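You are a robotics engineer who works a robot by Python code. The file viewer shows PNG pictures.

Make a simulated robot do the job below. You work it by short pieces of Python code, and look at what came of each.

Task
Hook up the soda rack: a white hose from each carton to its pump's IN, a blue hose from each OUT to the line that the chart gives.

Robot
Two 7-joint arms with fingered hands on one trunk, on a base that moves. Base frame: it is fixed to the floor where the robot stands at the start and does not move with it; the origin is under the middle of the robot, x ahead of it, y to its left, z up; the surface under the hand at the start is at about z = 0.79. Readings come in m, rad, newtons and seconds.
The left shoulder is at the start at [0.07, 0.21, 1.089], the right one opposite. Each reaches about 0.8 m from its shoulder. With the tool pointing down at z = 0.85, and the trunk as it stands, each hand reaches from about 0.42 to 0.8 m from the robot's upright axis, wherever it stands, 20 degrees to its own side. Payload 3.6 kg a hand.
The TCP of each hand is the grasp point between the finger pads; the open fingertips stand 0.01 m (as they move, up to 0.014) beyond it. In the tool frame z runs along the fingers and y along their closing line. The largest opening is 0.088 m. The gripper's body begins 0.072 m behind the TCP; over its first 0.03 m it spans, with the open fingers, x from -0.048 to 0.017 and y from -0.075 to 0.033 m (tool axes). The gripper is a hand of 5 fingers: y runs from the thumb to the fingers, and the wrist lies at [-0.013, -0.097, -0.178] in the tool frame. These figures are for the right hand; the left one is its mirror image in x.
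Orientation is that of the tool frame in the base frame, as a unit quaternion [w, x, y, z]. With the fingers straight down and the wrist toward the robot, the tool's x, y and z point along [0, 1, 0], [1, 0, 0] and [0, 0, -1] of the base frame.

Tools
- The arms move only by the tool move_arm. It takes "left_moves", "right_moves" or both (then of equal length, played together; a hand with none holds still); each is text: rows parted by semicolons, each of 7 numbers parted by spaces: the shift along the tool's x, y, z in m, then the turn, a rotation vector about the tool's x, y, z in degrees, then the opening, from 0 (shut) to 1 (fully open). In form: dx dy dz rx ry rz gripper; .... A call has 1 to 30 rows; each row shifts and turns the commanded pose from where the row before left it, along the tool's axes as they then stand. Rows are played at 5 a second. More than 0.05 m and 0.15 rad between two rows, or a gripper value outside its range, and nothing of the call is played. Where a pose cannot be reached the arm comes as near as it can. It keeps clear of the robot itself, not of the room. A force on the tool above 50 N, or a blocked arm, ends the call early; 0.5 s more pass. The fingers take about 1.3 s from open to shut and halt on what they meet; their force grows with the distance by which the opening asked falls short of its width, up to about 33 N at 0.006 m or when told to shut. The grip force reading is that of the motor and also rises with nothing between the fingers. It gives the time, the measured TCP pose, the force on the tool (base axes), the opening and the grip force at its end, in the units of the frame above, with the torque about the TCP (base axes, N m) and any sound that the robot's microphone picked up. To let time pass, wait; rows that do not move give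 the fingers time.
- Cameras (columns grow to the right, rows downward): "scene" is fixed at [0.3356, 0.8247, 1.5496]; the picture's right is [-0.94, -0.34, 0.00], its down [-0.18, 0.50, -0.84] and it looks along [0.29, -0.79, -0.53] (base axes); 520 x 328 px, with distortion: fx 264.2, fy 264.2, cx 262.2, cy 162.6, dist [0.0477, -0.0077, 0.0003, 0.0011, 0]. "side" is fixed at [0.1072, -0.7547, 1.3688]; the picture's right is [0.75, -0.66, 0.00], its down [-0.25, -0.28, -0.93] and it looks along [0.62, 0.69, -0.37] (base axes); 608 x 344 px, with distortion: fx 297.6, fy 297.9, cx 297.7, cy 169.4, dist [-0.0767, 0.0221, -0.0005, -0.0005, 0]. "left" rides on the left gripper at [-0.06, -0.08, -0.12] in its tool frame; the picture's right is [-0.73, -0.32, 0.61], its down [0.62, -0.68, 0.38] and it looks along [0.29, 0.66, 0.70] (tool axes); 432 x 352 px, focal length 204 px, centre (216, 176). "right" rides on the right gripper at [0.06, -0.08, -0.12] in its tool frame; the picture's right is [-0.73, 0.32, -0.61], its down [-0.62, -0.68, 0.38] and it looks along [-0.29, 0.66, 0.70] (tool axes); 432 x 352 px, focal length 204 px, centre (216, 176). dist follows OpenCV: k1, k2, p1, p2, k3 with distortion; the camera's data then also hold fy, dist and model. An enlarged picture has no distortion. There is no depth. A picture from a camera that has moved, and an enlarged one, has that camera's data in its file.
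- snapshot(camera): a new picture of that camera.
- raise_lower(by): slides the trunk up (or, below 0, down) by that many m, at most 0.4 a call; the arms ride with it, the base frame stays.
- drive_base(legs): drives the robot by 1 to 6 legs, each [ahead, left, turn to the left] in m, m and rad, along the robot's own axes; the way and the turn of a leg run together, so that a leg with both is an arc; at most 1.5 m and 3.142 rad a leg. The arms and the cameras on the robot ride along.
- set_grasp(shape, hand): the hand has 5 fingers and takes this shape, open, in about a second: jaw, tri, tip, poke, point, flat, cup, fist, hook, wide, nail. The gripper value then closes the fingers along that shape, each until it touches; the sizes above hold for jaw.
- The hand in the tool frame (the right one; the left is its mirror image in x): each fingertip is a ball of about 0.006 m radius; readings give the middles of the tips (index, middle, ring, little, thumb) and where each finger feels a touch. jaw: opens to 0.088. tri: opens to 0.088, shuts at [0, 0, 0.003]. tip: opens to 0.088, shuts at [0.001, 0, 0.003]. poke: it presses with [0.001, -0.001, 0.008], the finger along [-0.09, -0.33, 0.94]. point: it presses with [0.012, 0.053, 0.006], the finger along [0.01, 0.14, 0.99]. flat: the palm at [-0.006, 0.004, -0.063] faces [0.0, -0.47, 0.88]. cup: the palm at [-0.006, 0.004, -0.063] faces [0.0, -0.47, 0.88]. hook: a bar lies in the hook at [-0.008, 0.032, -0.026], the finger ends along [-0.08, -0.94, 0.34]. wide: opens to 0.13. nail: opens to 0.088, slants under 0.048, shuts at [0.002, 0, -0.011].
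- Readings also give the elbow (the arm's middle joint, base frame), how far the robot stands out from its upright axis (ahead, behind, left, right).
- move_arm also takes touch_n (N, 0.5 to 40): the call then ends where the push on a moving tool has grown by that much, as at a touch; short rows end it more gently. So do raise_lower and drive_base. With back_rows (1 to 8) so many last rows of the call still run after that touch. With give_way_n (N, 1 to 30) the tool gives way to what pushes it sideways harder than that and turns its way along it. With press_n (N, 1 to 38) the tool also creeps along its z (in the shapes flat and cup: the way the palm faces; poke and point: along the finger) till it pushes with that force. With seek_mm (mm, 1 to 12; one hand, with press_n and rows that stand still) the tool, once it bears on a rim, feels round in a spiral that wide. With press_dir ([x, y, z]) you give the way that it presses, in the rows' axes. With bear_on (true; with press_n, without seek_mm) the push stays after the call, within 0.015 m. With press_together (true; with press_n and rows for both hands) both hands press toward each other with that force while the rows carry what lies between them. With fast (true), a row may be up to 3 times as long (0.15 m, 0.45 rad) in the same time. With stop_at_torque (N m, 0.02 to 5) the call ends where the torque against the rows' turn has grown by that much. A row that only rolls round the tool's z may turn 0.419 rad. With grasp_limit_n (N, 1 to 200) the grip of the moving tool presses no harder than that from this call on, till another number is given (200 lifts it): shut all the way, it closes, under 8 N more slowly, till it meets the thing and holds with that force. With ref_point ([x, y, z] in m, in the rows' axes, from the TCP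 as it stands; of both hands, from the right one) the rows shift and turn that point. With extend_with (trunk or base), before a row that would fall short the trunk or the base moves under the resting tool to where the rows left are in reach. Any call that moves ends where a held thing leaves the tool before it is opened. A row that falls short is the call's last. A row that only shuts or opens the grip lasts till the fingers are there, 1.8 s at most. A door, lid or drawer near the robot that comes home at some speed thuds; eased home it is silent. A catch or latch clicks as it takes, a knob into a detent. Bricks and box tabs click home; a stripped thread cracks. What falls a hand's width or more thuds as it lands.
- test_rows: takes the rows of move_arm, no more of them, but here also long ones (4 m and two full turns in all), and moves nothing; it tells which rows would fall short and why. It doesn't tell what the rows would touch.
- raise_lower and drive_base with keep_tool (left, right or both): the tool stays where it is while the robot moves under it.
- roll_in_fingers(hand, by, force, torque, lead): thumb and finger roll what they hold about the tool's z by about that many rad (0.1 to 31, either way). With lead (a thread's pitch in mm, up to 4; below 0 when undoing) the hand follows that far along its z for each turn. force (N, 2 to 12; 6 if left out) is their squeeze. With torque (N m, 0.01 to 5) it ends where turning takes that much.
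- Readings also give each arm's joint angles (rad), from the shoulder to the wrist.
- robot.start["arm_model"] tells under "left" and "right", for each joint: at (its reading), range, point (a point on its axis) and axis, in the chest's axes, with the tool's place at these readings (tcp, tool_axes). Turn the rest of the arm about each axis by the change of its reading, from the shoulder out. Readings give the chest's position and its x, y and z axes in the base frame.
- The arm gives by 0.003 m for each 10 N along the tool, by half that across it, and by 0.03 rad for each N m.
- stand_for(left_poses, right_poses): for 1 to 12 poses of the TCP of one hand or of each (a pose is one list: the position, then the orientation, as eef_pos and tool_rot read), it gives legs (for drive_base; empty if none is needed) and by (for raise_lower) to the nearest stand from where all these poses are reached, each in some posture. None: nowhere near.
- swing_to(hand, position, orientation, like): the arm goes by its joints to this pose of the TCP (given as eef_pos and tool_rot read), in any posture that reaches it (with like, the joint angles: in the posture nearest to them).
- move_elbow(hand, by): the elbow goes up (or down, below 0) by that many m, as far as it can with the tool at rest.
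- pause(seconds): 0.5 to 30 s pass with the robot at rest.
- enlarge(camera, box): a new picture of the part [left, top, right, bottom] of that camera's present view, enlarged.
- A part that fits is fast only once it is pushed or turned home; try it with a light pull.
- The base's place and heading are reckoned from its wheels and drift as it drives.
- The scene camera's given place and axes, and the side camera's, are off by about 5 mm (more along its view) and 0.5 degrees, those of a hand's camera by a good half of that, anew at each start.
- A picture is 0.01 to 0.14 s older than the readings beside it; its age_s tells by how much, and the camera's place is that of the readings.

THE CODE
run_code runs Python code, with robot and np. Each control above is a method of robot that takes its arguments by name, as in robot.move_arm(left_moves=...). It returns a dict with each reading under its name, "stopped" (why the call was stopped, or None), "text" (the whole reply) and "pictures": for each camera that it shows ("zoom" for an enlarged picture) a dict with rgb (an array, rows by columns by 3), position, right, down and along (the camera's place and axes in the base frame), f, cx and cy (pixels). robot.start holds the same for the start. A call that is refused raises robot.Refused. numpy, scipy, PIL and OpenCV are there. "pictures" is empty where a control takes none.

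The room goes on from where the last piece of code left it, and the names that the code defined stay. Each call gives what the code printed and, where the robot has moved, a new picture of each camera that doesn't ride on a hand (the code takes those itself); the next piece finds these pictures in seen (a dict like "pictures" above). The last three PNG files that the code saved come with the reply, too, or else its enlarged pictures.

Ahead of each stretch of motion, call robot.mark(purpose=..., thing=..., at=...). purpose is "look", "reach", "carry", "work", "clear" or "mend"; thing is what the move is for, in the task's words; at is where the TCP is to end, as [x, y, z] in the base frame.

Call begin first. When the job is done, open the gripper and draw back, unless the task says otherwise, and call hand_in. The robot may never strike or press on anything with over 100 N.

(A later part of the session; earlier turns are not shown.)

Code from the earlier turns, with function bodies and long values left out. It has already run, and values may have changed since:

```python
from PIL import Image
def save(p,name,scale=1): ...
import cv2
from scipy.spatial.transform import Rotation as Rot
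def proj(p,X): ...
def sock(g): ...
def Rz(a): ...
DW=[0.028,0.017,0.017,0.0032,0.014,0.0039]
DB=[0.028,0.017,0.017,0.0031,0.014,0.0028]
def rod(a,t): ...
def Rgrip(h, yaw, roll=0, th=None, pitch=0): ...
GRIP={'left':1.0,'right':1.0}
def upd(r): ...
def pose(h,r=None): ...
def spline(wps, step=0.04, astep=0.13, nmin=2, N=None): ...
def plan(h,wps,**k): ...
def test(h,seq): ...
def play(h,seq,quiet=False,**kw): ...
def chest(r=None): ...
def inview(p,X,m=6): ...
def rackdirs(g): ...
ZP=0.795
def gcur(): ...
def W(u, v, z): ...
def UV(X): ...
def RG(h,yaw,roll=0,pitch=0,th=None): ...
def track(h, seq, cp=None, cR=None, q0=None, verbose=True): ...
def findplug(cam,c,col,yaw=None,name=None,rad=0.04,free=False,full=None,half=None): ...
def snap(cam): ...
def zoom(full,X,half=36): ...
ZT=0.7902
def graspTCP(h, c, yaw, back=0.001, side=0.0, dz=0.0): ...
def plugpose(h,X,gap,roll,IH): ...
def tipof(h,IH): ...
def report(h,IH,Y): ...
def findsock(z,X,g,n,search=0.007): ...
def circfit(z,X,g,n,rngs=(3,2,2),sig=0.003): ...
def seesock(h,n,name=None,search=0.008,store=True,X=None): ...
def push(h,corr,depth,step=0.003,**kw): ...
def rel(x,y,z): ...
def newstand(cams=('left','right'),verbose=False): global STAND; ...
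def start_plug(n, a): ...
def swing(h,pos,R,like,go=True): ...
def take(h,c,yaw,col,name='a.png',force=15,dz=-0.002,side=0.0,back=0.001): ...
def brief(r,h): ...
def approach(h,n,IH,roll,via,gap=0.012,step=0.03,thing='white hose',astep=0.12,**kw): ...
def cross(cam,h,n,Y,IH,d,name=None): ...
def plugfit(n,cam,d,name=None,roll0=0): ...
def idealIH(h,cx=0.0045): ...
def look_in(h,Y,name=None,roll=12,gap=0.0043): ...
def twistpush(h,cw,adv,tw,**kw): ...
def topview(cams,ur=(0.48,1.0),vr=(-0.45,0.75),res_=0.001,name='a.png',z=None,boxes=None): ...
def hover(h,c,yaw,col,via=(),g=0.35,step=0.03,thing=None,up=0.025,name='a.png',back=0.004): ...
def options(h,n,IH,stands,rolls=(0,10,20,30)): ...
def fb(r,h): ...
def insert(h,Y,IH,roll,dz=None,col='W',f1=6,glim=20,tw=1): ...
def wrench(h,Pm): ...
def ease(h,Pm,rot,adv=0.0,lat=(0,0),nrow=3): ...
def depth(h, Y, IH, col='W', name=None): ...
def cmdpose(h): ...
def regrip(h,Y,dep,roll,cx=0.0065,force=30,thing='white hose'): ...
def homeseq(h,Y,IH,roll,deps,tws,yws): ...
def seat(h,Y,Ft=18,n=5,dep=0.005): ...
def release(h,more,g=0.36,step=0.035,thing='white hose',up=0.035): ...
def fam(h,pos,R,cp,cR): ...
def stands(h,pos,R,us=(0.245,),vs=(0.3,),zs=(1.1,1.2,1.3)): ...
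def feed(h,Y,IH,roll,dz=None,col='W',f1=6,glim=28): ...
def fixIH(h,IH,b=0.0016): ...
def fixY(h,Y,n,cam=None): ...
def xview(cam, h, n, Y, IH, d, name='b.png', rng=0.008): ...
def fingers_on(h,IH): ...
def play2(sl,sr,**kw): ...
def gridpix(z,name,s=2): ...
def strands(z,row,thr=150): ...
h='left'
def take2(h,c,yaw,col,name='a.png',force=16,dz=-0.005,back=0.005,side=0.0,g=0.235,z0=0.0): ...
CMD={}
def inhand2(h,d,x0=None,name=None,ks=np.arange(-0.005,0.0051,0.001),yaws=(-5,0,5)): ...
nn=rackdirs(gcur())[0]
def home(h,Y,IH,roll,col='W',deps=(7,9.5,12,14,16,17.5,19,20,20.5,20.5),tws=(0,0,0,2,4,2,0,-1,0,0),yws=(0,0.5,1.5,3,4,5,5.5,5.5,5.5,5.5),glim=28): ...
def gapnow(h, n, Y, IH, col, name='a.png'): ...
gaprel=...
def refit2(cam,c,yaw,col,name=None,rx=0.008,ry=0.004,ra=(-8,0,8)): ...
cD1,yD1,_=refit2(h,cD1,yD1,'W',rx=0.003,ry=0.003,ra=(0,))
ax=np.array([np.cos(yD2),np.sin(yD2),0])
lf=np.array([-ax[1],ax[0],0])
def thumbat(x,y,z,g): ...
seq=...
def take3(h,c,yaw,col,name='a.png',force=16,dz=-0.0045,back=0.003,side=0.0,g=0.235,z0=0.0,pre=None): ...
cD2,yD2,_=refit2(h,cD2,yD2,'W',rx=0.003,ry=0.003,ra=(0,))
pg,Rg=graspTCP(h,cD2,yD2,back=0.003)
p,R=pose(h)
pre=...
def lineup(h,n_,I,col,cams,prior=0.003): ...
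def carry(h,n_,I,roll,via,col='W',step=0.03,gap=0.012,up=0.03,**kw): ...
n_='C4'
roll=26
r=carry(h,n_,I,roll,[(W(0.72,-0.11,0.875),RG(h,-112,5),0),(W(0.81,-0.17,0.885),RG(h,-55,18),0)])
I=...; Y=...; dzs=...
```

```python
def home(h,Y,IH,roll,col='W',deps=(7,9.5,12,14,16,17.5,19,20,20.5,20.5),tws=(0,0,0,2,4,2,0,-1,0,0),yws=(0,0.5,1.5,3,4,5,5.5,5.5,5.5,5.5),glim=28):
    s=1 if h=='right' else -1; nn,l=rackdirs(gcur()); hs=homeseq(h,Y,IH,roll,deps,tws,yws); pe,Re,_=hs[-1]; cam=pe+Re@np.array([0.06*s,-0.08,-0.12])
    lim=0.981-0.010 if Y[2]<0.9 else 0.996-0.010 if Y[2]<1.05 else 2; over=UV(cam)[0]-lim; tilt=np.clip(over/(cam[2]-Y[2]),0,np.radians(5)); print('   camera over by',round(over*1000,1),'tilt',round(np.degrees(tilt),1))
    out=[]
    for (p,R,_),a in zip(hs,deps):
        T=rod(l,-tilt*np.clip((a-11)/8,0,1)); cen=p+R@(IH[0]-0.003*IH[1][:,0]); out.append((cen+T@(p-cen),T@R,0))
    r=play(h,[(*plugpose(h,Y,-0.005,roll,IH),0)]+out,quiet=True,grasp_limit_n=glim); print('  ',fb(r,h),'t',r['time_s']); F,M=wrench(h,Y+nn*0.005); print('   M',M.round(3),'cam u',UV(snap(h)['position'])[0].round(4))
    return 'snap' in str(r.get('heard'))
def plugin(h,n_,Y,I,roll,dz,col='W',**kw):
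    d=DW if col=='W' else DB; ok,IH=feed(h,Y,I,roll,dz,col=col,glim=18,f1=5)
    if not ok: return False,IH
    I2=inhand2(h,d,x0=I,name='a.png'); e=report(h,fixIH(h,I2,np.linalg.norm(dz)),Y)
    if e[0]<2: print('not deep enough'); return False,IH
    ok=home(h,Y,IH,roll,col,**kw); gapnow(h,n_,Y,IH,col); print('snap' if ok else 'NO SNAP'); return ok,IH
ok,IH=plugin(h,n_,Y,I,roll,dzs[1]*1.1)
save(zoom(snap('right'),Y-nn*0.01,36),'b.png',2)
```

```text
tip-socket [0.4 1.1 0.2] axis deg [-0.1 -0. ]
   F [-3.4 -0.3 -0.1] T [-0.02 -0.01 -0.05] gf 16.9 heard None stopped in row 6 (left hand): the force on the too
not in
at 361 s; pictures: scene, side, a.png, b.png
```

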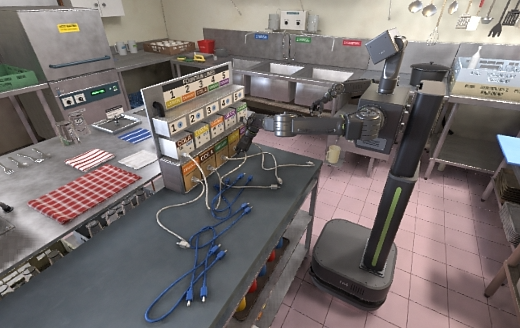

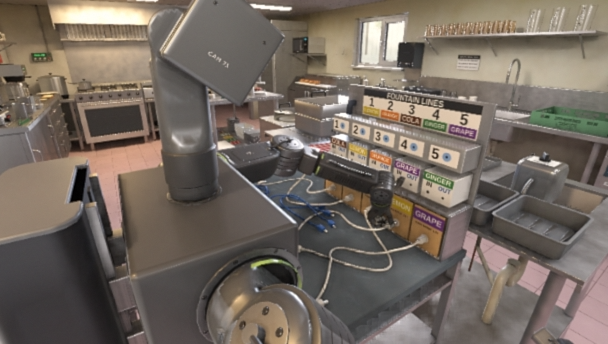

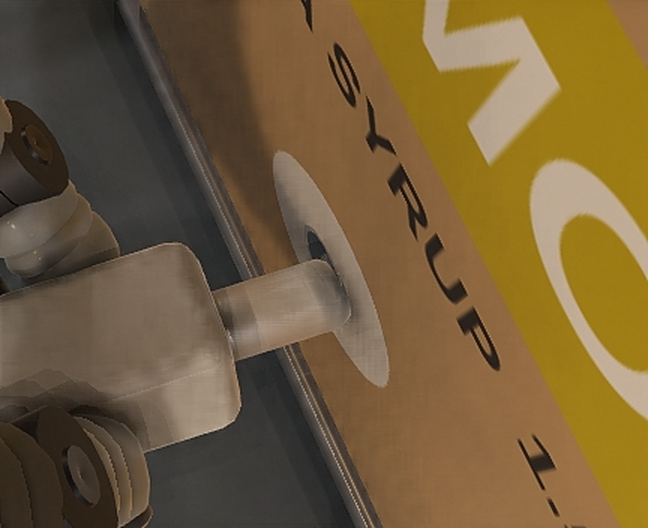

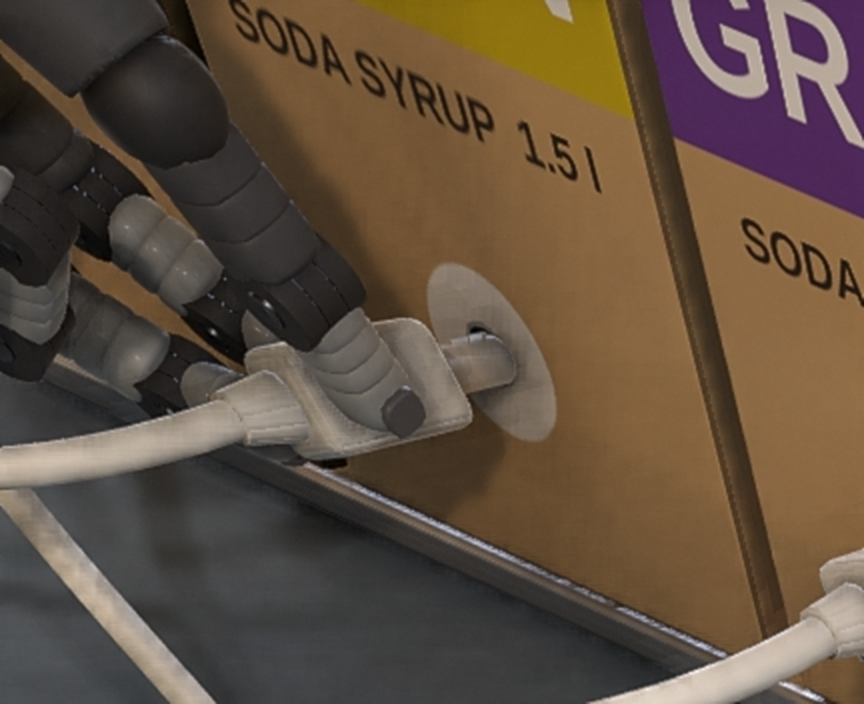

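```python
I2=inhand2(h,DW,x0=I,name='a.png'); I2f=fixIH(h,I2,0.0016); report(h,I2f,Y); fingers_on(h,I2f)
z=zoom(snap(h),Y,36); Y2,sd,w,uv=circfit(z,Y,gcur(),n_,rngs=(10,6,3,2),sig=1e-4); print('socket shift',(Rz(-gcur()[2])@(Y2-Y)*1000).round(1),w)
im=z['rgb'].astype(np.uint8).copy()
for q in np.round(uv[::3]).astype(int): cv2.circle(im,tuple(map(int,q)),0,(0,255,0),-1)
cv2.drawMarker(im,tuple(proj(z,Y).astype(int).tolist()),(255,0,0),cv2.MARKER_CROSS,10,1); Image.fromarray(im).resize((864,704)).save('b.png')
xview('right',h,n_,Y,I2f,DW,'c.png'); report(h,I2f,Y2)
```

```text
in hand: c [ 5.  -0.8 -2.4] rot [-0.4  1.7 -5.6] sd [0.1 0.  0.5] [0.9 0.6 0.5] e 0.33
tip-socket [ 0.4 -2.6 -0. ] axis deg [-5.   1.3]
   tips in plug frame (index,middle,thumb) [[1.5, 11.2, 4.6], [-11.1, 11.3, -0.9], [-3.9, -12.9, 1.4]]
socket shift [0.4 0.  0.1] 0.618276048410744
xview right ncc 0.49 best shift along ray 0.0 [15, 15, 15, 16, 14, 13, 15, 17, 16, 18, 21, 21, 22, 25, 29, 37, 40, 39, 36, 26, 20, 19, 18, 16, 18, 17, 14, 11, 11, 9, 12, 12, 16]
tip-socket [ 0.  -2.6 -0.1] axis deg [-5.   1.3]
at 361 s; pictures: a.png, b.png, c.png
```

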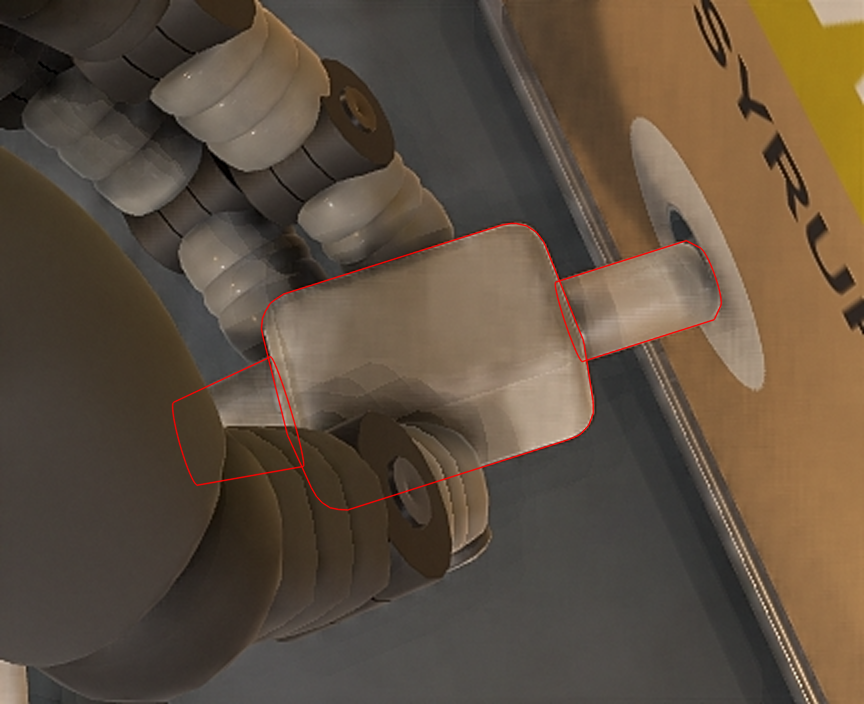

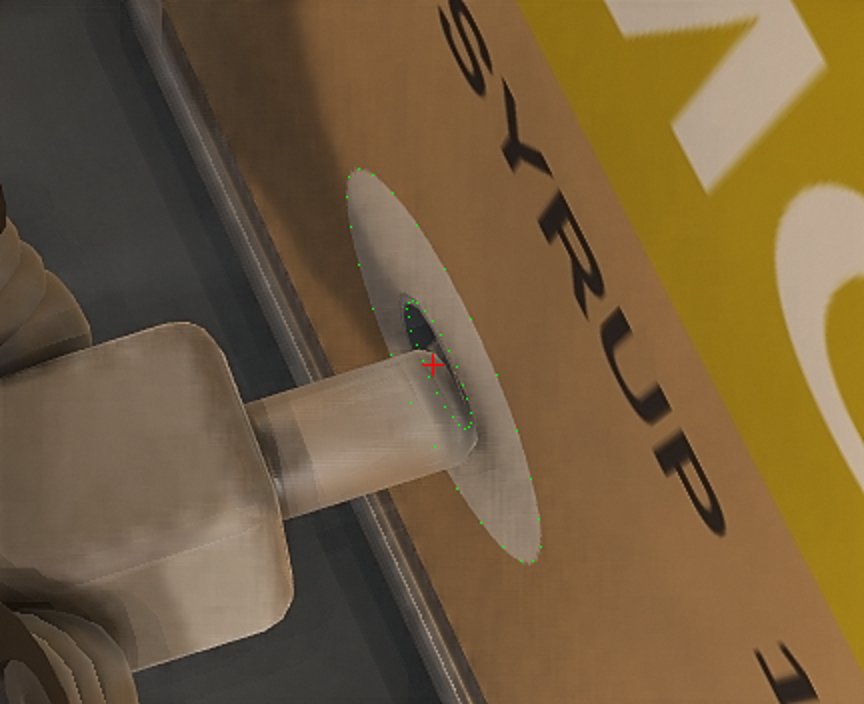

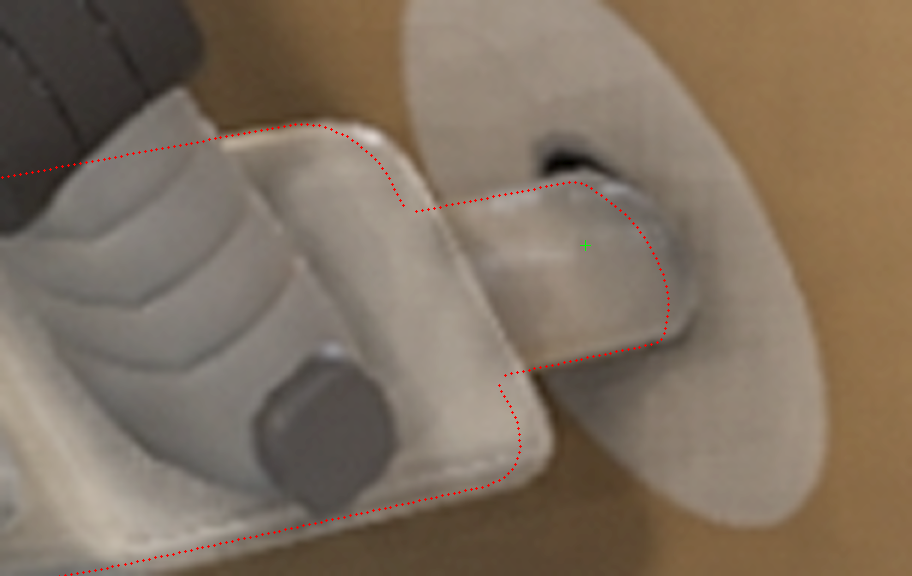

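```python
def feed(h,Y,IH,roll,dz=None,col='W',f1=6,glim=None):
    p,R=pose(h); n,l=rackdirs(gcur())
    if dz is not None: IH=(IH[0]+R.T@dz,IH[1])
    robot.mark(purpose='work',thing='white hose' if col=='W' else 'blue hose',at=plugpose(h,Y,-0.014,roll,IH)[0].round(3).tolist())
    gap=(Y-tipof(h,IH)[0])@n; gs=[g for g in [gap*0.65] if g>0.0045]+[min(0.004,max(gap,0.002)),0.002,0.0,-0.002,-0.005]
    seq=[(p,R,0)]+[(*plugpose(h,Y,g_,roll,IH),0) for g_ in gs]
    if Rot.from_matrix(R.T@seq[1][1]).magnitude()>0.1: seq=spline(seq[:2],astep=0.08)+seq[2:]
    t=test(h,seq+homeseq(h,Y,IH,roll,[12,20],[0,0],[3,7]))
    if not t.startswith('every'): print(t[:400]); return False,IH
    r=play(h,seq,quiet=True,touch_n=f1); e=report(h,IH,Y); print('  ',fb(r,h))
    if r['stopped'] or r[h+'_contact_force']@n<-5.5: print('not in'); save(zoom(snap(h),Y,45),'a.png',1.5); return False,IH
    return True,IH
def backoff(h,Y,IH,roll,gap=0.004,thing='white hose'):
    p,R=pose(h); nn=rackdirs(gcur())[0]; p1,R1=plugpose(h,Y,gap,roll,IH); robot.mark(purpose='mend',thing=thing,at=p1.round(3).tolist())
    return play(h,[(p,R,0),(p-nn*0.003,R,0),(p1,R1,0),(p1,R1,0)])
backoff(h,Y2,I2f,roll); I,Y,dzs=lineup(h,n_,I2,'W',('side','right'))
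```

```text
l t362.3 at [ 0.9321 -0.1847  0.8421] F [ 0.4 -1.1 -0.7] w 0.0132 gf 12.3 q [ 1.52  0.44 -1.84  1.13  1.2  -1.23  2.76] chest z 1.125 
    {'left_touch': [[-7, 8, 2], [7, 9, 1], None, None, [0, -8, 3]]}
   off aim [ 1.7 -1.9  1.1] [-0.19 -0.24 -0.02]
in hand: c [ 6.9  0.3 -0.5] rot [-1.1  0.8 -0.9] sd [0.1 0.  0.5] [0.9 0.5 0.4] e 0.23
   tips in plug frame (index,middle,thumb) [[0.7, 10.4, 3.9], [-12.8, 9.9, -0.6], [-5.1, -14.2, 1.0]]
C4 ncc 0.69 off prior [0.  0.9 1.3] depth corr -1.2 sd 0.6 w 0.56
at 362 s; pictures: scene, side, a.png
```

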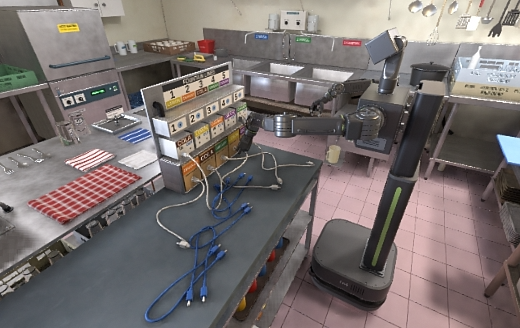

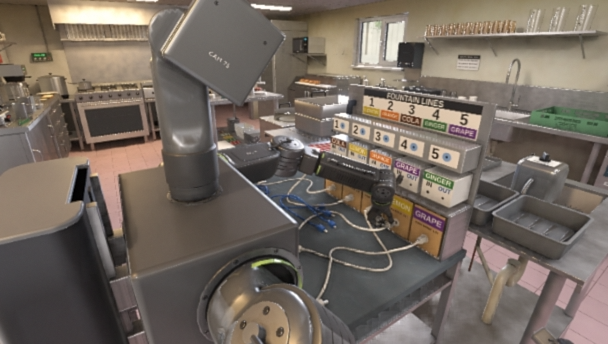

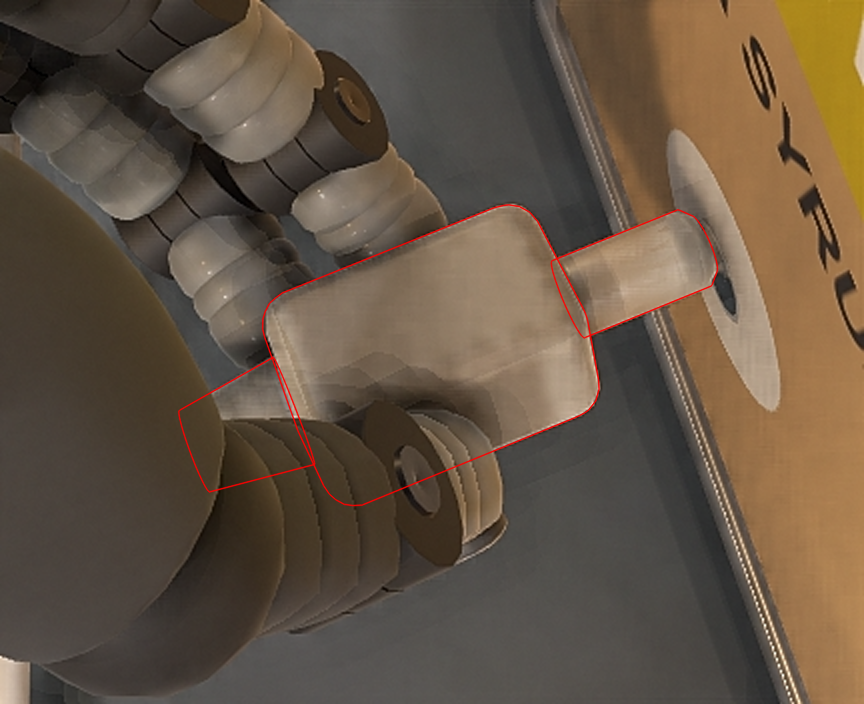

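```python
def ringY(h,n_,Y):
    z=zoom(snap(h),Y,36); Y2,sd,w,uv=circfit(z,Y,gcur(),n_,rngs=(10,6,3,2),sig=1e-4); return fixY(h,Y2,n_),w
def offset(h,n_,Y,I,col,cam,name='b.png',b=None):
    d=DW if col=='W' else DB; I=inhand2(h,d,x0=I,name='a.png',ks=np.arange(-0.003,0.0031,0.001)); Y2,w=ringY(h,n_,Y); p,R=pose(h)
    print('   socket shift',(Rz(-gcur()[2])@(Y2-Y)*1000).round(1),'w',round(w,2))
    dz=xview(cam,h,n_,Y2,I,d,name) if cam else None
    IH=(I[0]+R.T@dz,I[1]) if dz is not None and b is None else fixIH(h,I,b if b is not None else 0.0022)
    return I,IH,Y2,report(h,IH,Y2)
def enter(h,Y,IH,e,col='W',f1=4):
    # straight shift only: take out the side error, then 5 mm into the hole
    p,R=pose(h); A=Rz(gcur()[2]); lat=-A@np.r_[0,e[1:]]*0.001; nn=rackdirs(gcur())[0]; g=-e[0]*0.001
    robot.mark(purpose='work',thing='white hose' if col=='W' else 'blue hose',at=(p+lat+nn*(g+0.014)).round(3).tolist())
    seq=[(p,R,0),(p+lat+nn*min(0.0005,g-0.0015),R,0)]+[(p+lat+nn*(g+k),R,0) for k in(-0.0008,0.0005,0.0025,0.005)]
    r=play(h,seq,quiet=True,touch_n=f1); e=report(h,IH,Y); print('  ',fb(r,h)); return e[0]>2.2
Y=Y2; I,IH,Y,e=offset(h,n_,Y,I,'W','right')
```

```text
in hand: c [ 6.9  0.2 -0.2] rot [-0.8  1.1 -0.8] sd [0.1 0.  0.5] [0.9 0.5 0.4] e 0.23
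   socket shift [ 1.   0.2 -0.1] w 0.61
xview right ncc 0.82 best shift along ray 3.5 [12, 12, 16, 16, 15, 15, 13, 12, 12, 12, 14, 16, 17, 17, 18, 17, 17, 18, 22, 26, 32, 42, 54, 57, 44, 31, 23, 23, 21, 21, 19, 18, 18]
tip-socket [-1.4  2.7  0.2] axis deg [ 4.6 -1.2]
at 362 s; pictures: a.png, b.png
```

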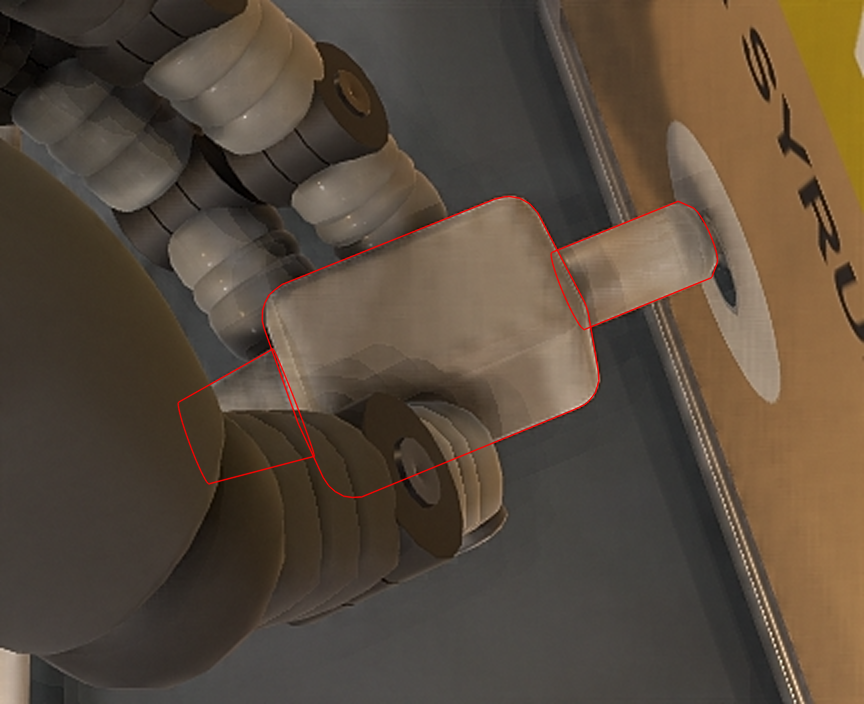

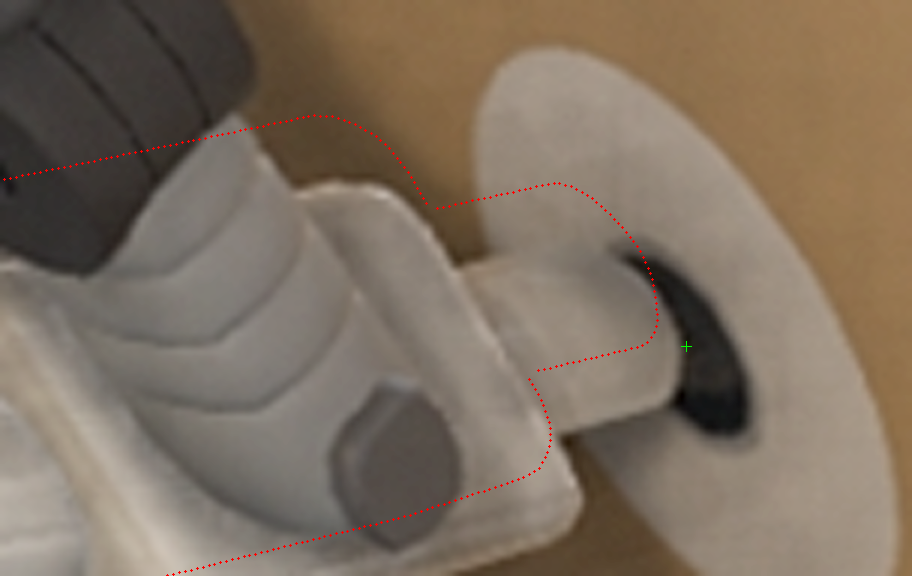

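```python
def enter(h,Y,IH,e,col='W',f1=4):
    # straight shift only: take out the side error, then 5 mm into the hole
    p,R=pose(h); A=Rz(gcur()[2]); lat=-A@np.r_[0,e[1:]]*0.001; nn=rackdirs(gcur())[0]; g=-e[0]*0.001
    robot.mark(purpose='work',thing='white hose' if col=='W' else 'blue hose',at=(p+lat+nn*(g+0.014)).round(3).tolist())
    seq=[(p,R,0),(p+lat+nn*min(0.0005,g-0.0015),R,0)]+[(p+lat+nn*(g+k),R,0) for k in(-0.0008,0.0005,0.0025,0.005)]
    r=play(h,seq,quiet=True,touch_n=f1); e=report(h,IH,Y); print('  ',fb(r,h)); CMD[h+'P']=pose(h) if r['stopped'] else seq[-1][:2]
    return e[0]>2.2 and not r['stopped']
def home(h,Y,IH,roll,col='W',deps=(7,9.5,12,14,16,17.5,19,20,20.5,20.5),tws=(0,0,0,2,4,2,0,-1,0,0),yws=(0,0.5,1.5,3,4,5,5.5,5.5,5.5,5.5),glim=28):
    s=1 if h=='right' else -1; nn,l=rackdirs(gcur()); hs=homeseq(h,Y,IH,roll,deps,tws,yws); pe,Re,_=hs[-1]; cam=pe+Re@np.array([0.06*s,-0.08,-0.12])
    lim=0.981-0.010 if Y[2]<0.9 else 0.996-0.010 if Y[2]<1.05 else 2; over=UV(cam)[0]-lim; tilt=np.clip(over/(cam[2]-Y[2]),0,np.radians(5)); print('   camera over by',round(over*1000,1),'tilt',round(np.degrees(tilt),1))
    p0,R0=CMD[h+'P']; pn,Rn=plugpose(h,Y,-0.005,roll,IH); dR=Rot.from_matrix(R0@Rn.T).as_rotvec(); out=[]
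    for i,((p,R,_),a) in enumerate(zip(hs,deps)):
        T=Rot.from_rotvec(dR*max(0,1-(i+1)/5)).as_matrix()@rod(l,-tilt*np.clip((a-11)/8,0,1)); cen=p+R@(IH[0]+(0.012 if i<4 else -0.003)*IH[1][:,0]); out.append((cen+T@(p-cen),T@R,0))
    r=play(h,[(p0,R0,0)]+out,quiet=True,grasp_limit_n=glim); print('  ',fb(r,h),'t',r['time_s']); F,M=wrench(h,Y+nn*0.005); print('   M',M.round(3),'cam u',UV(snap(h)['position'])[0].round(4))
    return 'snap' in str(r.get('heard'))
ok=enter(h,Y,IH,e)
if ok:
    I2=inhand2(h,DW,x0=I); e2=report(h,fixIH(h,I2,0.0025),Y)
    if e2[0]>2: ok=home(h,Y,IH,roll); gapnow(h,n_,Y,IH,'W'); print(ok)
save(zoom(snap('right'),Y-nn*0.01,36),'b.png',2)
```

```text
tip-socket [ 3.5  1.5 -0.5] axis deg [ 4.9 -1.4]
   F [-2.7  0.3  0.3] T [-0.01  0.06  0.02] gf 17.0 heard None 
in hand: c [ 6.9 -0.2  0.2] rot [ 2.2  1.6 -1.8] sd [0.1 0.  0.6] [1.1 0.7 0.5] e 0.23
tip-socket [3.6 0.7 1.1] axis deg [ 3.8 -1.6]
   camera over by -11.5 tilt 0.0
   F [-12.1   1.7  -0.3] T [ 0.02  0.03 -0.01] gf 27.7 heard snap  t 366.3
   M [ 0.008 -0.024 -0.041] cam u 0.9565
   gap 1.9 side -0.6 yaw 0.6
True
at 366 s; pictures: scene, side, a.png, b.png
```

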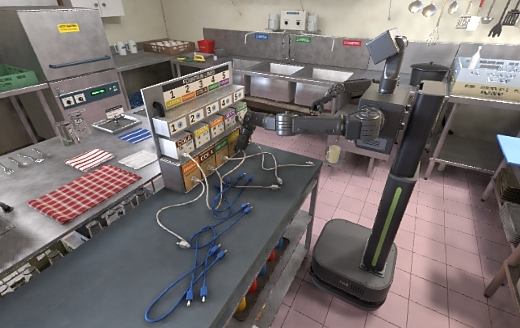

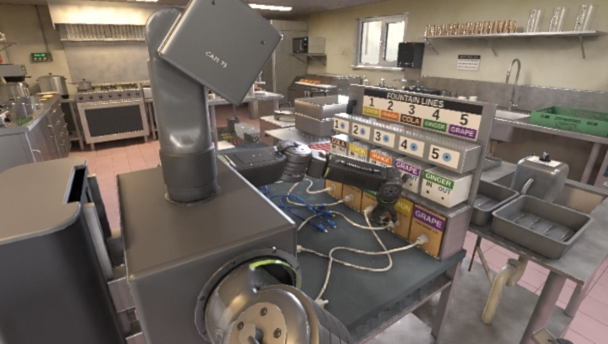

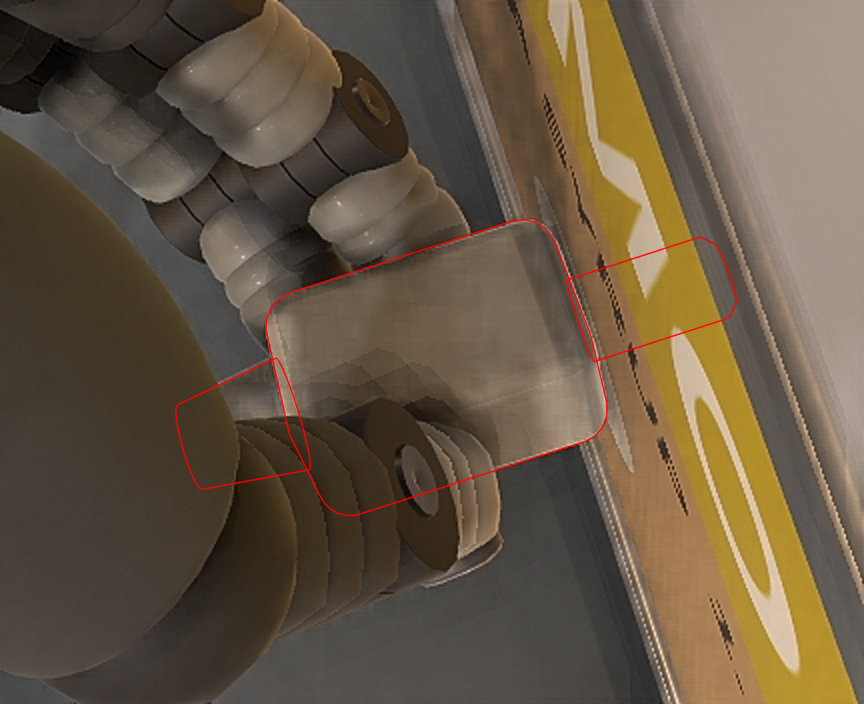

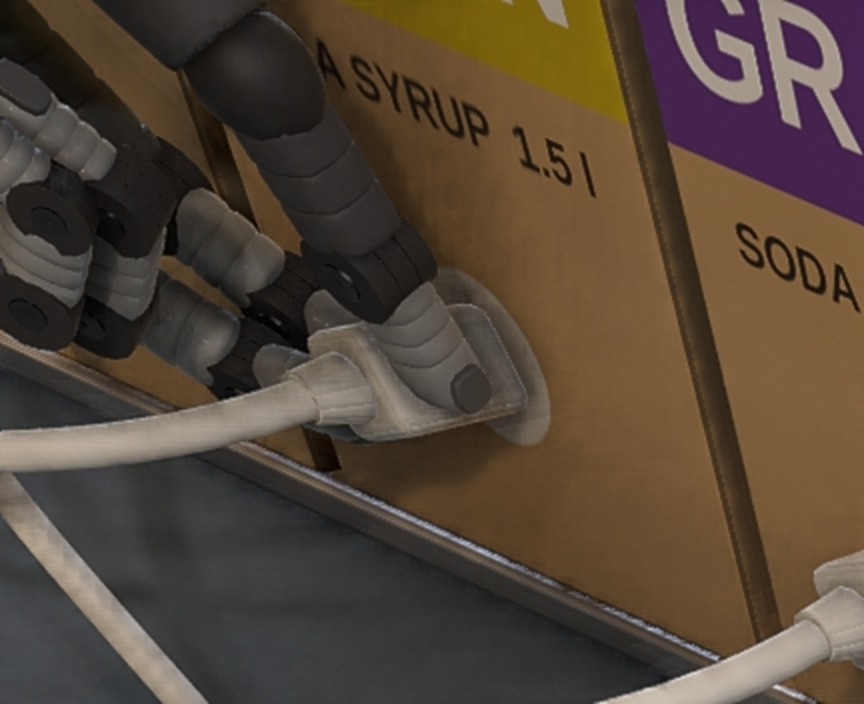

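```python
topview(['scene'],ur=(0.48,1.0),vr=(-0.42,0.5),res_=0.0008,name='a.png')
save(zoom(snap('scene'),W(0.57,-0.3,ZP),38),'b.png',1.5); save(zoom(snap('side'),W(0.57,-0.3,ZP),50),'c.png',1.5)
```

```text
at 366 s; pictures: a.png, b.png, c.png
```

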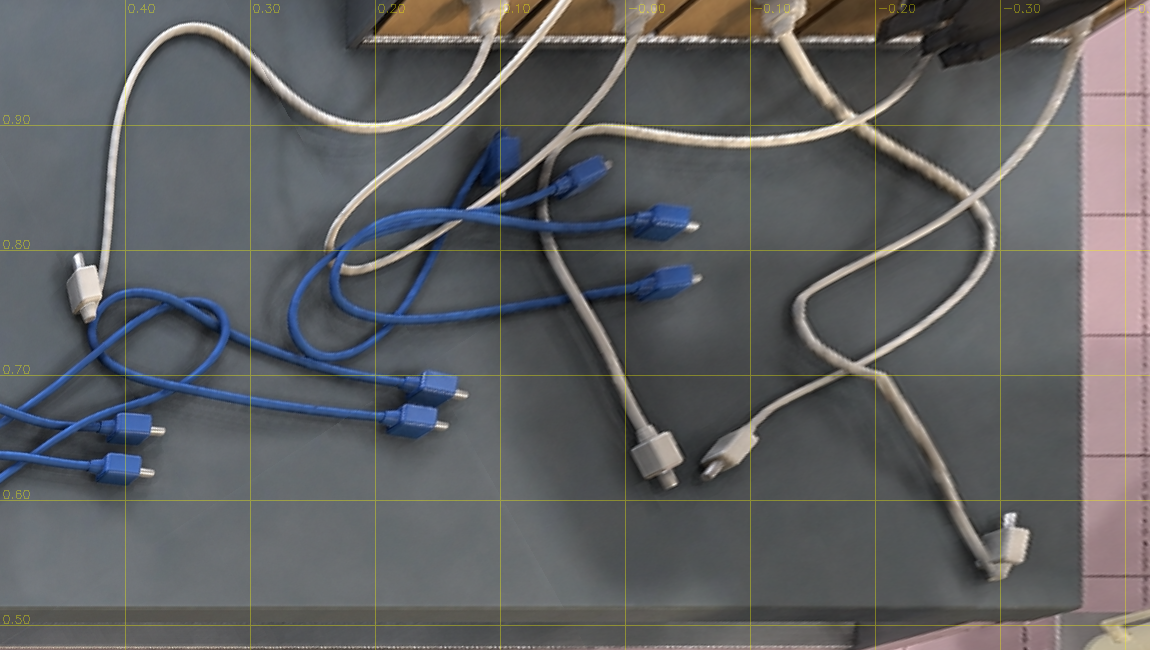

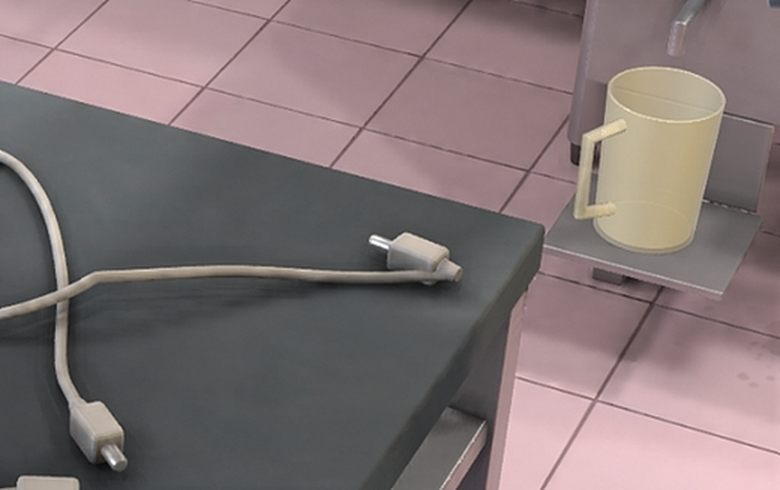

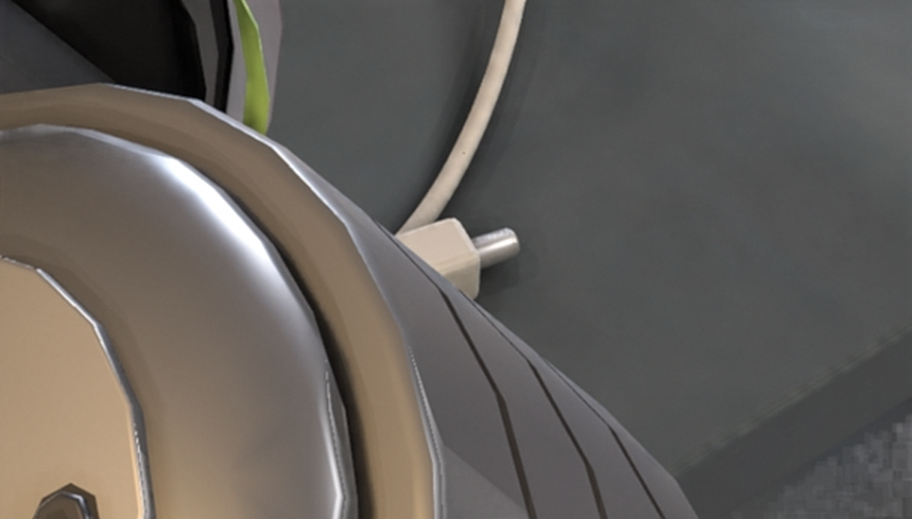

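```python
IHl=(Rgrip('left',0).T@np.array([0.005,0,-0.003]),Rgrip('left',0).T)
for n2 in('I2','I4'):
    print(n2); options('left',n2,IHl,[(0.247,v_,z_) for v_ in(-0.367,-0.3,-0.22) for z_ in(1.125,1.2,1.26)],rolls=(10,20,30))
c,yaw=findplug('scene',W(0.635,-0.025,ZP),'W',yaw=np.radians(-155)+gcur()[2],rad=0.01)
pg,Rg=graspTCP(h,c,yaw,back=0.003); stands(h,pg,Rg,vs=(-0.367,-0.3,-0.22),zs=(1.125,1.2,1.26))
```

```text
I2
(0.247, -0.367, 1.125) {10: [0.26, 0.24], 20: [0.3, 0.15], 30: [0.33, -9]}
(0.247, -0.367, 1.2) {10: [0.35, 0.23], 20: [0.39, 0.15], 30: [0.42, -9]}
(0.247, -0.367, 1.26) {10: [0.4, 0.15], 20: [0.44, 0.05], 30: [0.38, -9]}
(0.247, -0.3, 1.125) {10: [0.21, 0.27], 20: [0.28, 0.29], 30: [0.33, 0.24]}
(0.247, -0.3, 1.2) {10: [0.3, 0.33], 20: [0.35, 0.3], 30: [0.42, 0.24]}
(0.247, -0.3, 1.26) {10: [0.33, 0.27], 20: [0.43, 0.24], 30: [0.49, 0.19]}
(0.247, -0.22, 1.125) {10: [0.19, 0.21], 20: [0.25, 0.28], 30: [0.32, 0.31]}
(0.247, -0.22, 1.2) {10: [0.23, 0.27], 20: [0.31, 0.35], 30: [0.4, 0.35]}
(0.247, -0.22, 1.26) {10: [0.29, 0.32], 20: [0.37, 0.32], 30: [0.44, 0.3]}
I4
(0.247, -0.367, 1.125) {10: [0.16, 0.18], 20: [0.24, 0.24], 30: [0.32, 0.3]}
(0.247, -0.367, 1.2) {10: [0.22, 0.24], 20: [0.29, 0.31], 30: [0.35, 0.37]}
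(0.247, -0.367, 1.26) {10: [0.2, 0.28], 20: [0.25, 0.32], 30: [0.33, 0.33]}
(0.247, -0.3, 1.125) {10: [0.16, 0.05], 20: [0.24, 0.2], 30: [0.31, 0.28]}
(0.247, -0.3, 1.2) {10: [0.19, 0.11], 20: [0.22, 0.27], 30: [0.24, 0.34]}
(0.247, -0.3, 1.26) {10: [0.17, 0.09], 20: [0.19, 0.26], 30: [0.24, 0.3]}
(0.247, -0.22, 1.125) {10: [-0.22, -9], 20: [0.14, -5], 30: [0.27, 0.02]}
(0.247, -0.22, 1.2) {10: [-0.16, -9], 20: [0.18, -5], 30: [0.18, 0.16]}
(0.247, -0.22, 1.26) {10: [-5, -9], 20: [0.16, -5], 30: [0.17, -5]}
plug W scene [ 0.6343 -0.022   0.7987] yaw -154.2 moved [-0.2  3.1  0. ] score 70 
u 0.245 z 1.125 {-0.367: 0.22, -0.3: 0.35, -0.22: 0.53}
u 0.245 z 1.2 {-0.367: 0.31, -0.3: 0.43, -0.22: 0.6}
u 0.245 z 1.26 {-0.367: 0.32, -0.3: 0.46, -0.22: 0.61}
at 366 s; pictures: 1442_zoom.png, 1443_zoom.png
```

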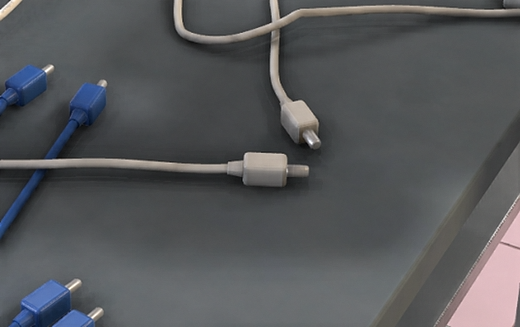

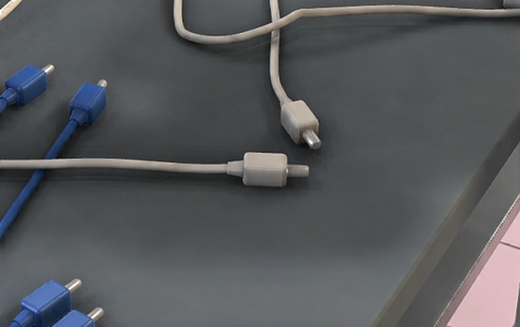

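```python
def letgo(h,more,g=0.36,thing='white hose',step=0.035,up=0.035,back=0.3):
    p,R=pose(h); pc,_=cmdpose(h); n,l=rackdirs(gcur()); robot.mark(purpose='clear',thing=thing,at=np.round(more[-1][0],3).tolist())
    d=-R[:,2]*0.8-n*back; d/=np.linalg.norm(d); p1=p-n*0.001
    seq=[(pc,R,0),(p1,R,0),(p1,R,g)]+spline([(p1,R,g),(p1+d*up,R,g)]+list(more),step=step,astep=0.14)[1:]
    track(h,seq); t=test(h,seq)
    if not t.startswith('every'): print(t[:300]); return None
    return play(h,seq)
for th_ in(0,10): stands(h,W(0.60,-0.263,0.80),RG(h,-150,th=np.radians(th_)),vs=(-0.367,),zs=(1.125,1.2,1.24))
stands(h,W(0.605,-0.22,0.80),RG(h,-125),vs=(-0.367,),zs=(1.125,1.2,1.24))
r=letgo(h,[(W(0.82,-0.17,0.89),RG(h,-50,18),0.33),(W(0.68,-0.22,0.86),RG(h,-120,4,th=np.radians(15)),0.28)])
if r:
    robot.mark(purpose='reach',thing='white hose',at=W(0.60,-0.263,0.80).round(3).tolist())
    r=upd(robot.raise_lower(by=float(1.225-chest()[0][2])))
    gaprel('C4','left','W','b.png') if inview(snap('left'),Y) else None
    topview(['left','scene'],ur=(0.5,0.8),vr=(-0.4,0.0),res_=0.0005,name='a.png',z=ZT+0.003)
```

```text
u 0.245 z 1.125 {-0.367: 0.08}
u 0.245 z 1.2 {-0.367: 0.21}
u 0.245 z 1.24 {-0.367: 0.3}
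u 0.245 z 1.125 {-0.367: 0.18}
u 0.245 z 1.2 {-0.367: 0.31}
u 0.245 z 1.24 {-0.367: 0.4}
u 0.245 z 1.125 {-0.367: 0.2}
u 0.245 z 1.2 {-0.367: 0.34}
u 0.245 z 1.24 {-0.367: 0.44}
margins [22, 25, 27, 22, 23, 30, 36, 38, 39, 40, 46, 52, 50, 47, 45, 43, 42, 41, 40, 38, 36, 35] max step 0.21 end [ 1.78  1.08 -2.14  2.16  1.22 -0.6   0.8 ]
l t372.6 at [ 0.6784 -0.2213  0.8575] F [-0.5 -0.7 -0.9] w 0.0246 gf 0.0 q [ 1.79  1.08 -2.16  2.19  1.18 -0.6   0.85] chest z 1.124 
   off aim [-1.8 -1.  -2.5] [ 0.23 -0.22  0.11]
C4 left gap 5.0 ring off [-0.  0. -0.] score 14
at 375 s; pictures: scene, side, b.png, a.png
```

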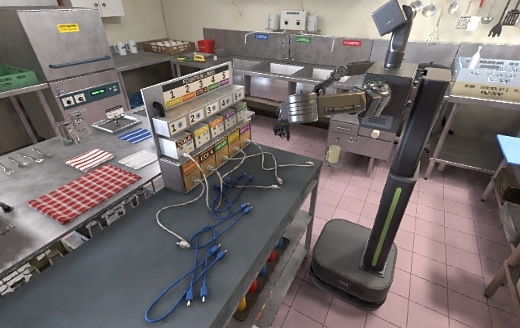

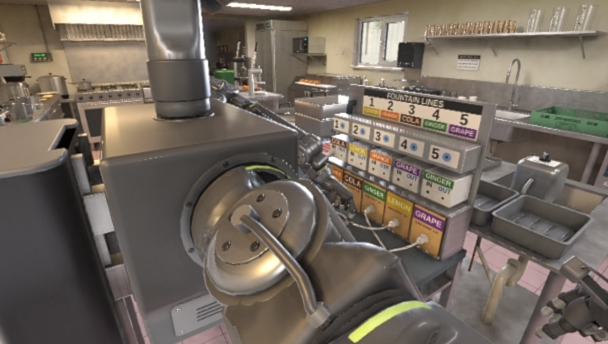

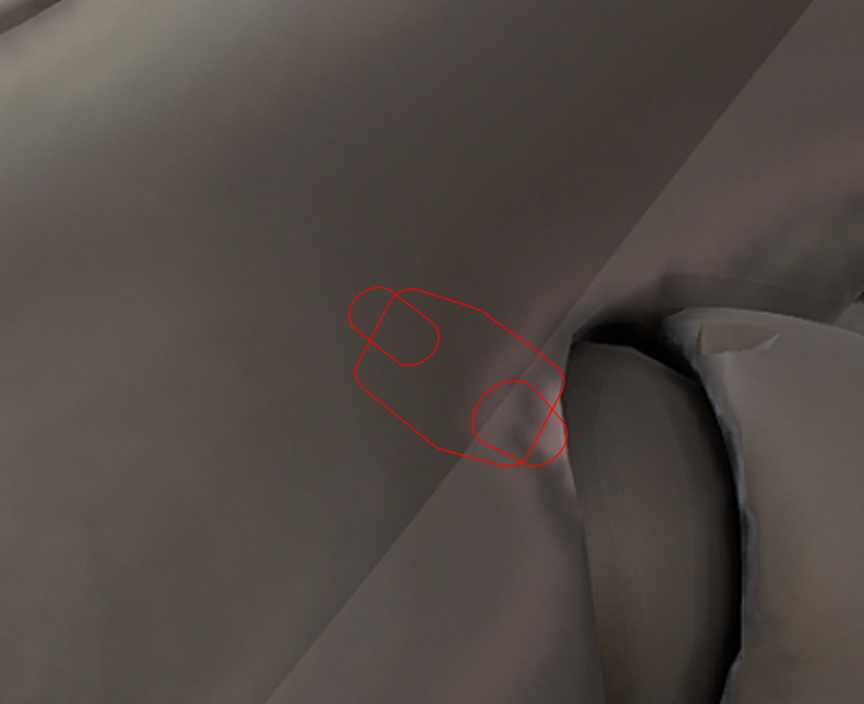

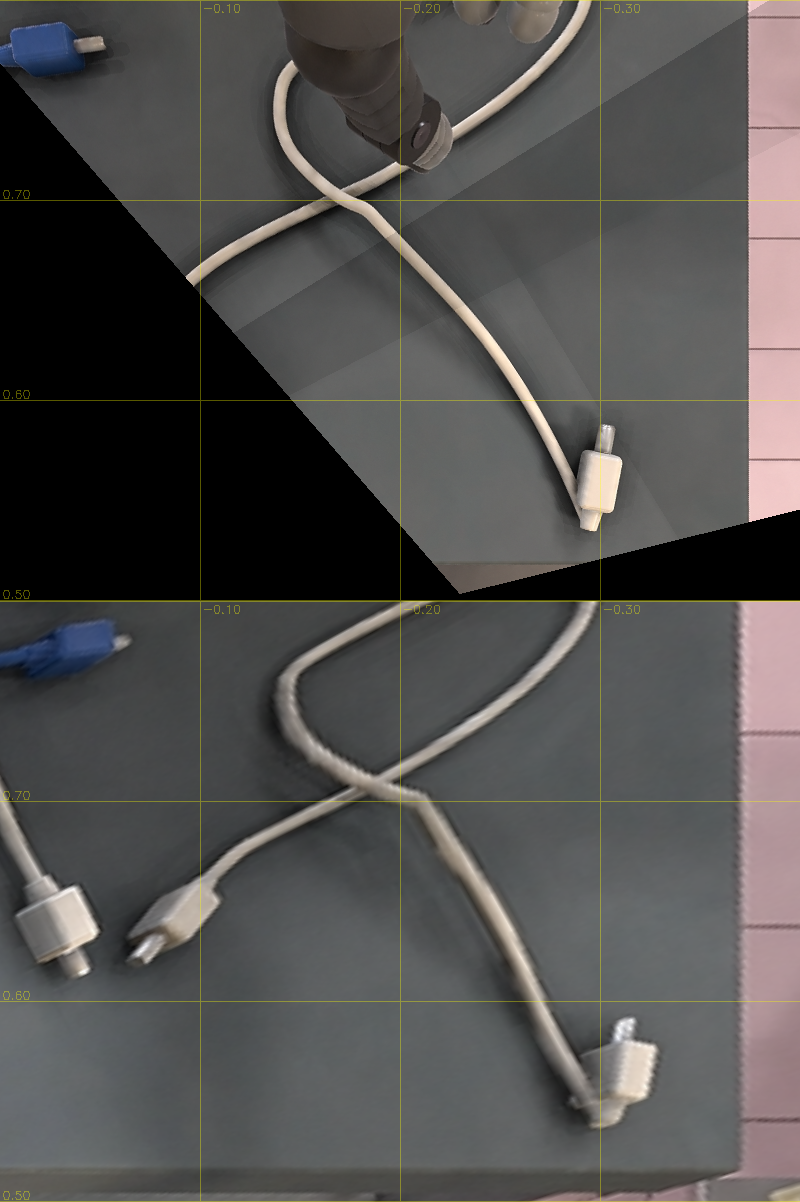

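```python
def pinch(h,P,yaw,th=4,via=(),force=9,step=0.03,zt=0.7985,g=0.25,thing='white hose'):
    Rl=RG(h,yaw,-2,th=np.radians(th)); pl=np.r_[P[:2],zt]
    seq=plan(h,list(via)+[(pl+[0,0,0.03],Rl,g),(pl+[0,0,0.008],Rl,g)],step=step,astep=0.14)+[(pl+[0,0,0.003],Rl,0.2),(pl,Rl,0.17),(pl,Rl,0.17),(pl,Rl,0.0),(pl,Rl,0.0),(pl,Rl,0.0)]
    track(h,seq); t=test(h,seq)
    if not t.startswith('every'): print(t[:300]); return None
    robot.mark(purpose='reach',thing=thing,at=pl.round(3).tolist()); r=play(h,seq,grasp_limit_n=force); print(r[h+'_fingertips']); CMD[h]=pl; return r
r=pinch(h,W(0.612,-0.256,0),-150,th=6)
if r and r['left_gripper_width']>0.002 and r['left_grip_force']>5:
    p,R=pose(h); t6=np.radians(6)
    seq=[(CMD[h],R,0)]+spline([(p+[0,0,0.003],R,0),(W(0.655,-0.235,0.845),RG(h,-145,th=t6),0),(W(0.715,-0.19,0.815),RG(h,-138,th=t6),0)],step=0.018); track(h,seq); print(test(h,seq)[:30])
    robot.mark(purpose='carry',thing='white hose',at=seq[-1][0].round(3).tolist()); r=play(h,seq)
topview(['left','scene'],ur=(0.5,0.8),vr=(-0.4,0.0),res_=0.0005,name='a.png',z=ZT+0.003)
```

```text
margins [33, 31, 30, 30, 33, 39, 44, 48, 49, 50, 50, 50, 50, 50] max step 0.1 end [ 1.16  0.95 -2.    2.    0.74 -0.35  0.46]
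l t378.1 at [ 0.6105 -0.2568  0.8001] F [-0.8 -1.2  2.3] w 0.0104 gf 8.8 q [ 1.25  0.93 -2.11  2.02  0.61 -0.33  0.64] chest z 1.224 
    {'left_touch': [None, [12, 7, 9], None, None, None]}
   off aim [-1.6 -0.6  1.6] [-0.02 -0.03  0.29]
[[-0.0081, 0.0099, 0.002], [0.0065, 0.0092, 0.002], [0.0217, -0.0049, -0.0537], [0.0302, -0.0062, -0.059], [-0.0015, -0.006, 0.0012]]
margins [45, 45, 44, 43, 42, 42, 42, 42, 43, 43, 44] max step 0.1 end [ 1.4   0.93 -2.12  1.74  1.37 -0.27  0.09]
every row is in reach
left fin
l t381.1 at [ 0.7157 -0.1897  0.8137] F [0.5 1.2 0.2] w 0.0028 gf 4.5 q [ 1.4   0.93 -2.14  1.75  1.31 -0.25  0.14] chest z 1.225 
   off aim [ 0.7  0.2 -1.3] [-0.06 -0.28 -0.01]
at 381 s; pictures: scene, side, a.png
```

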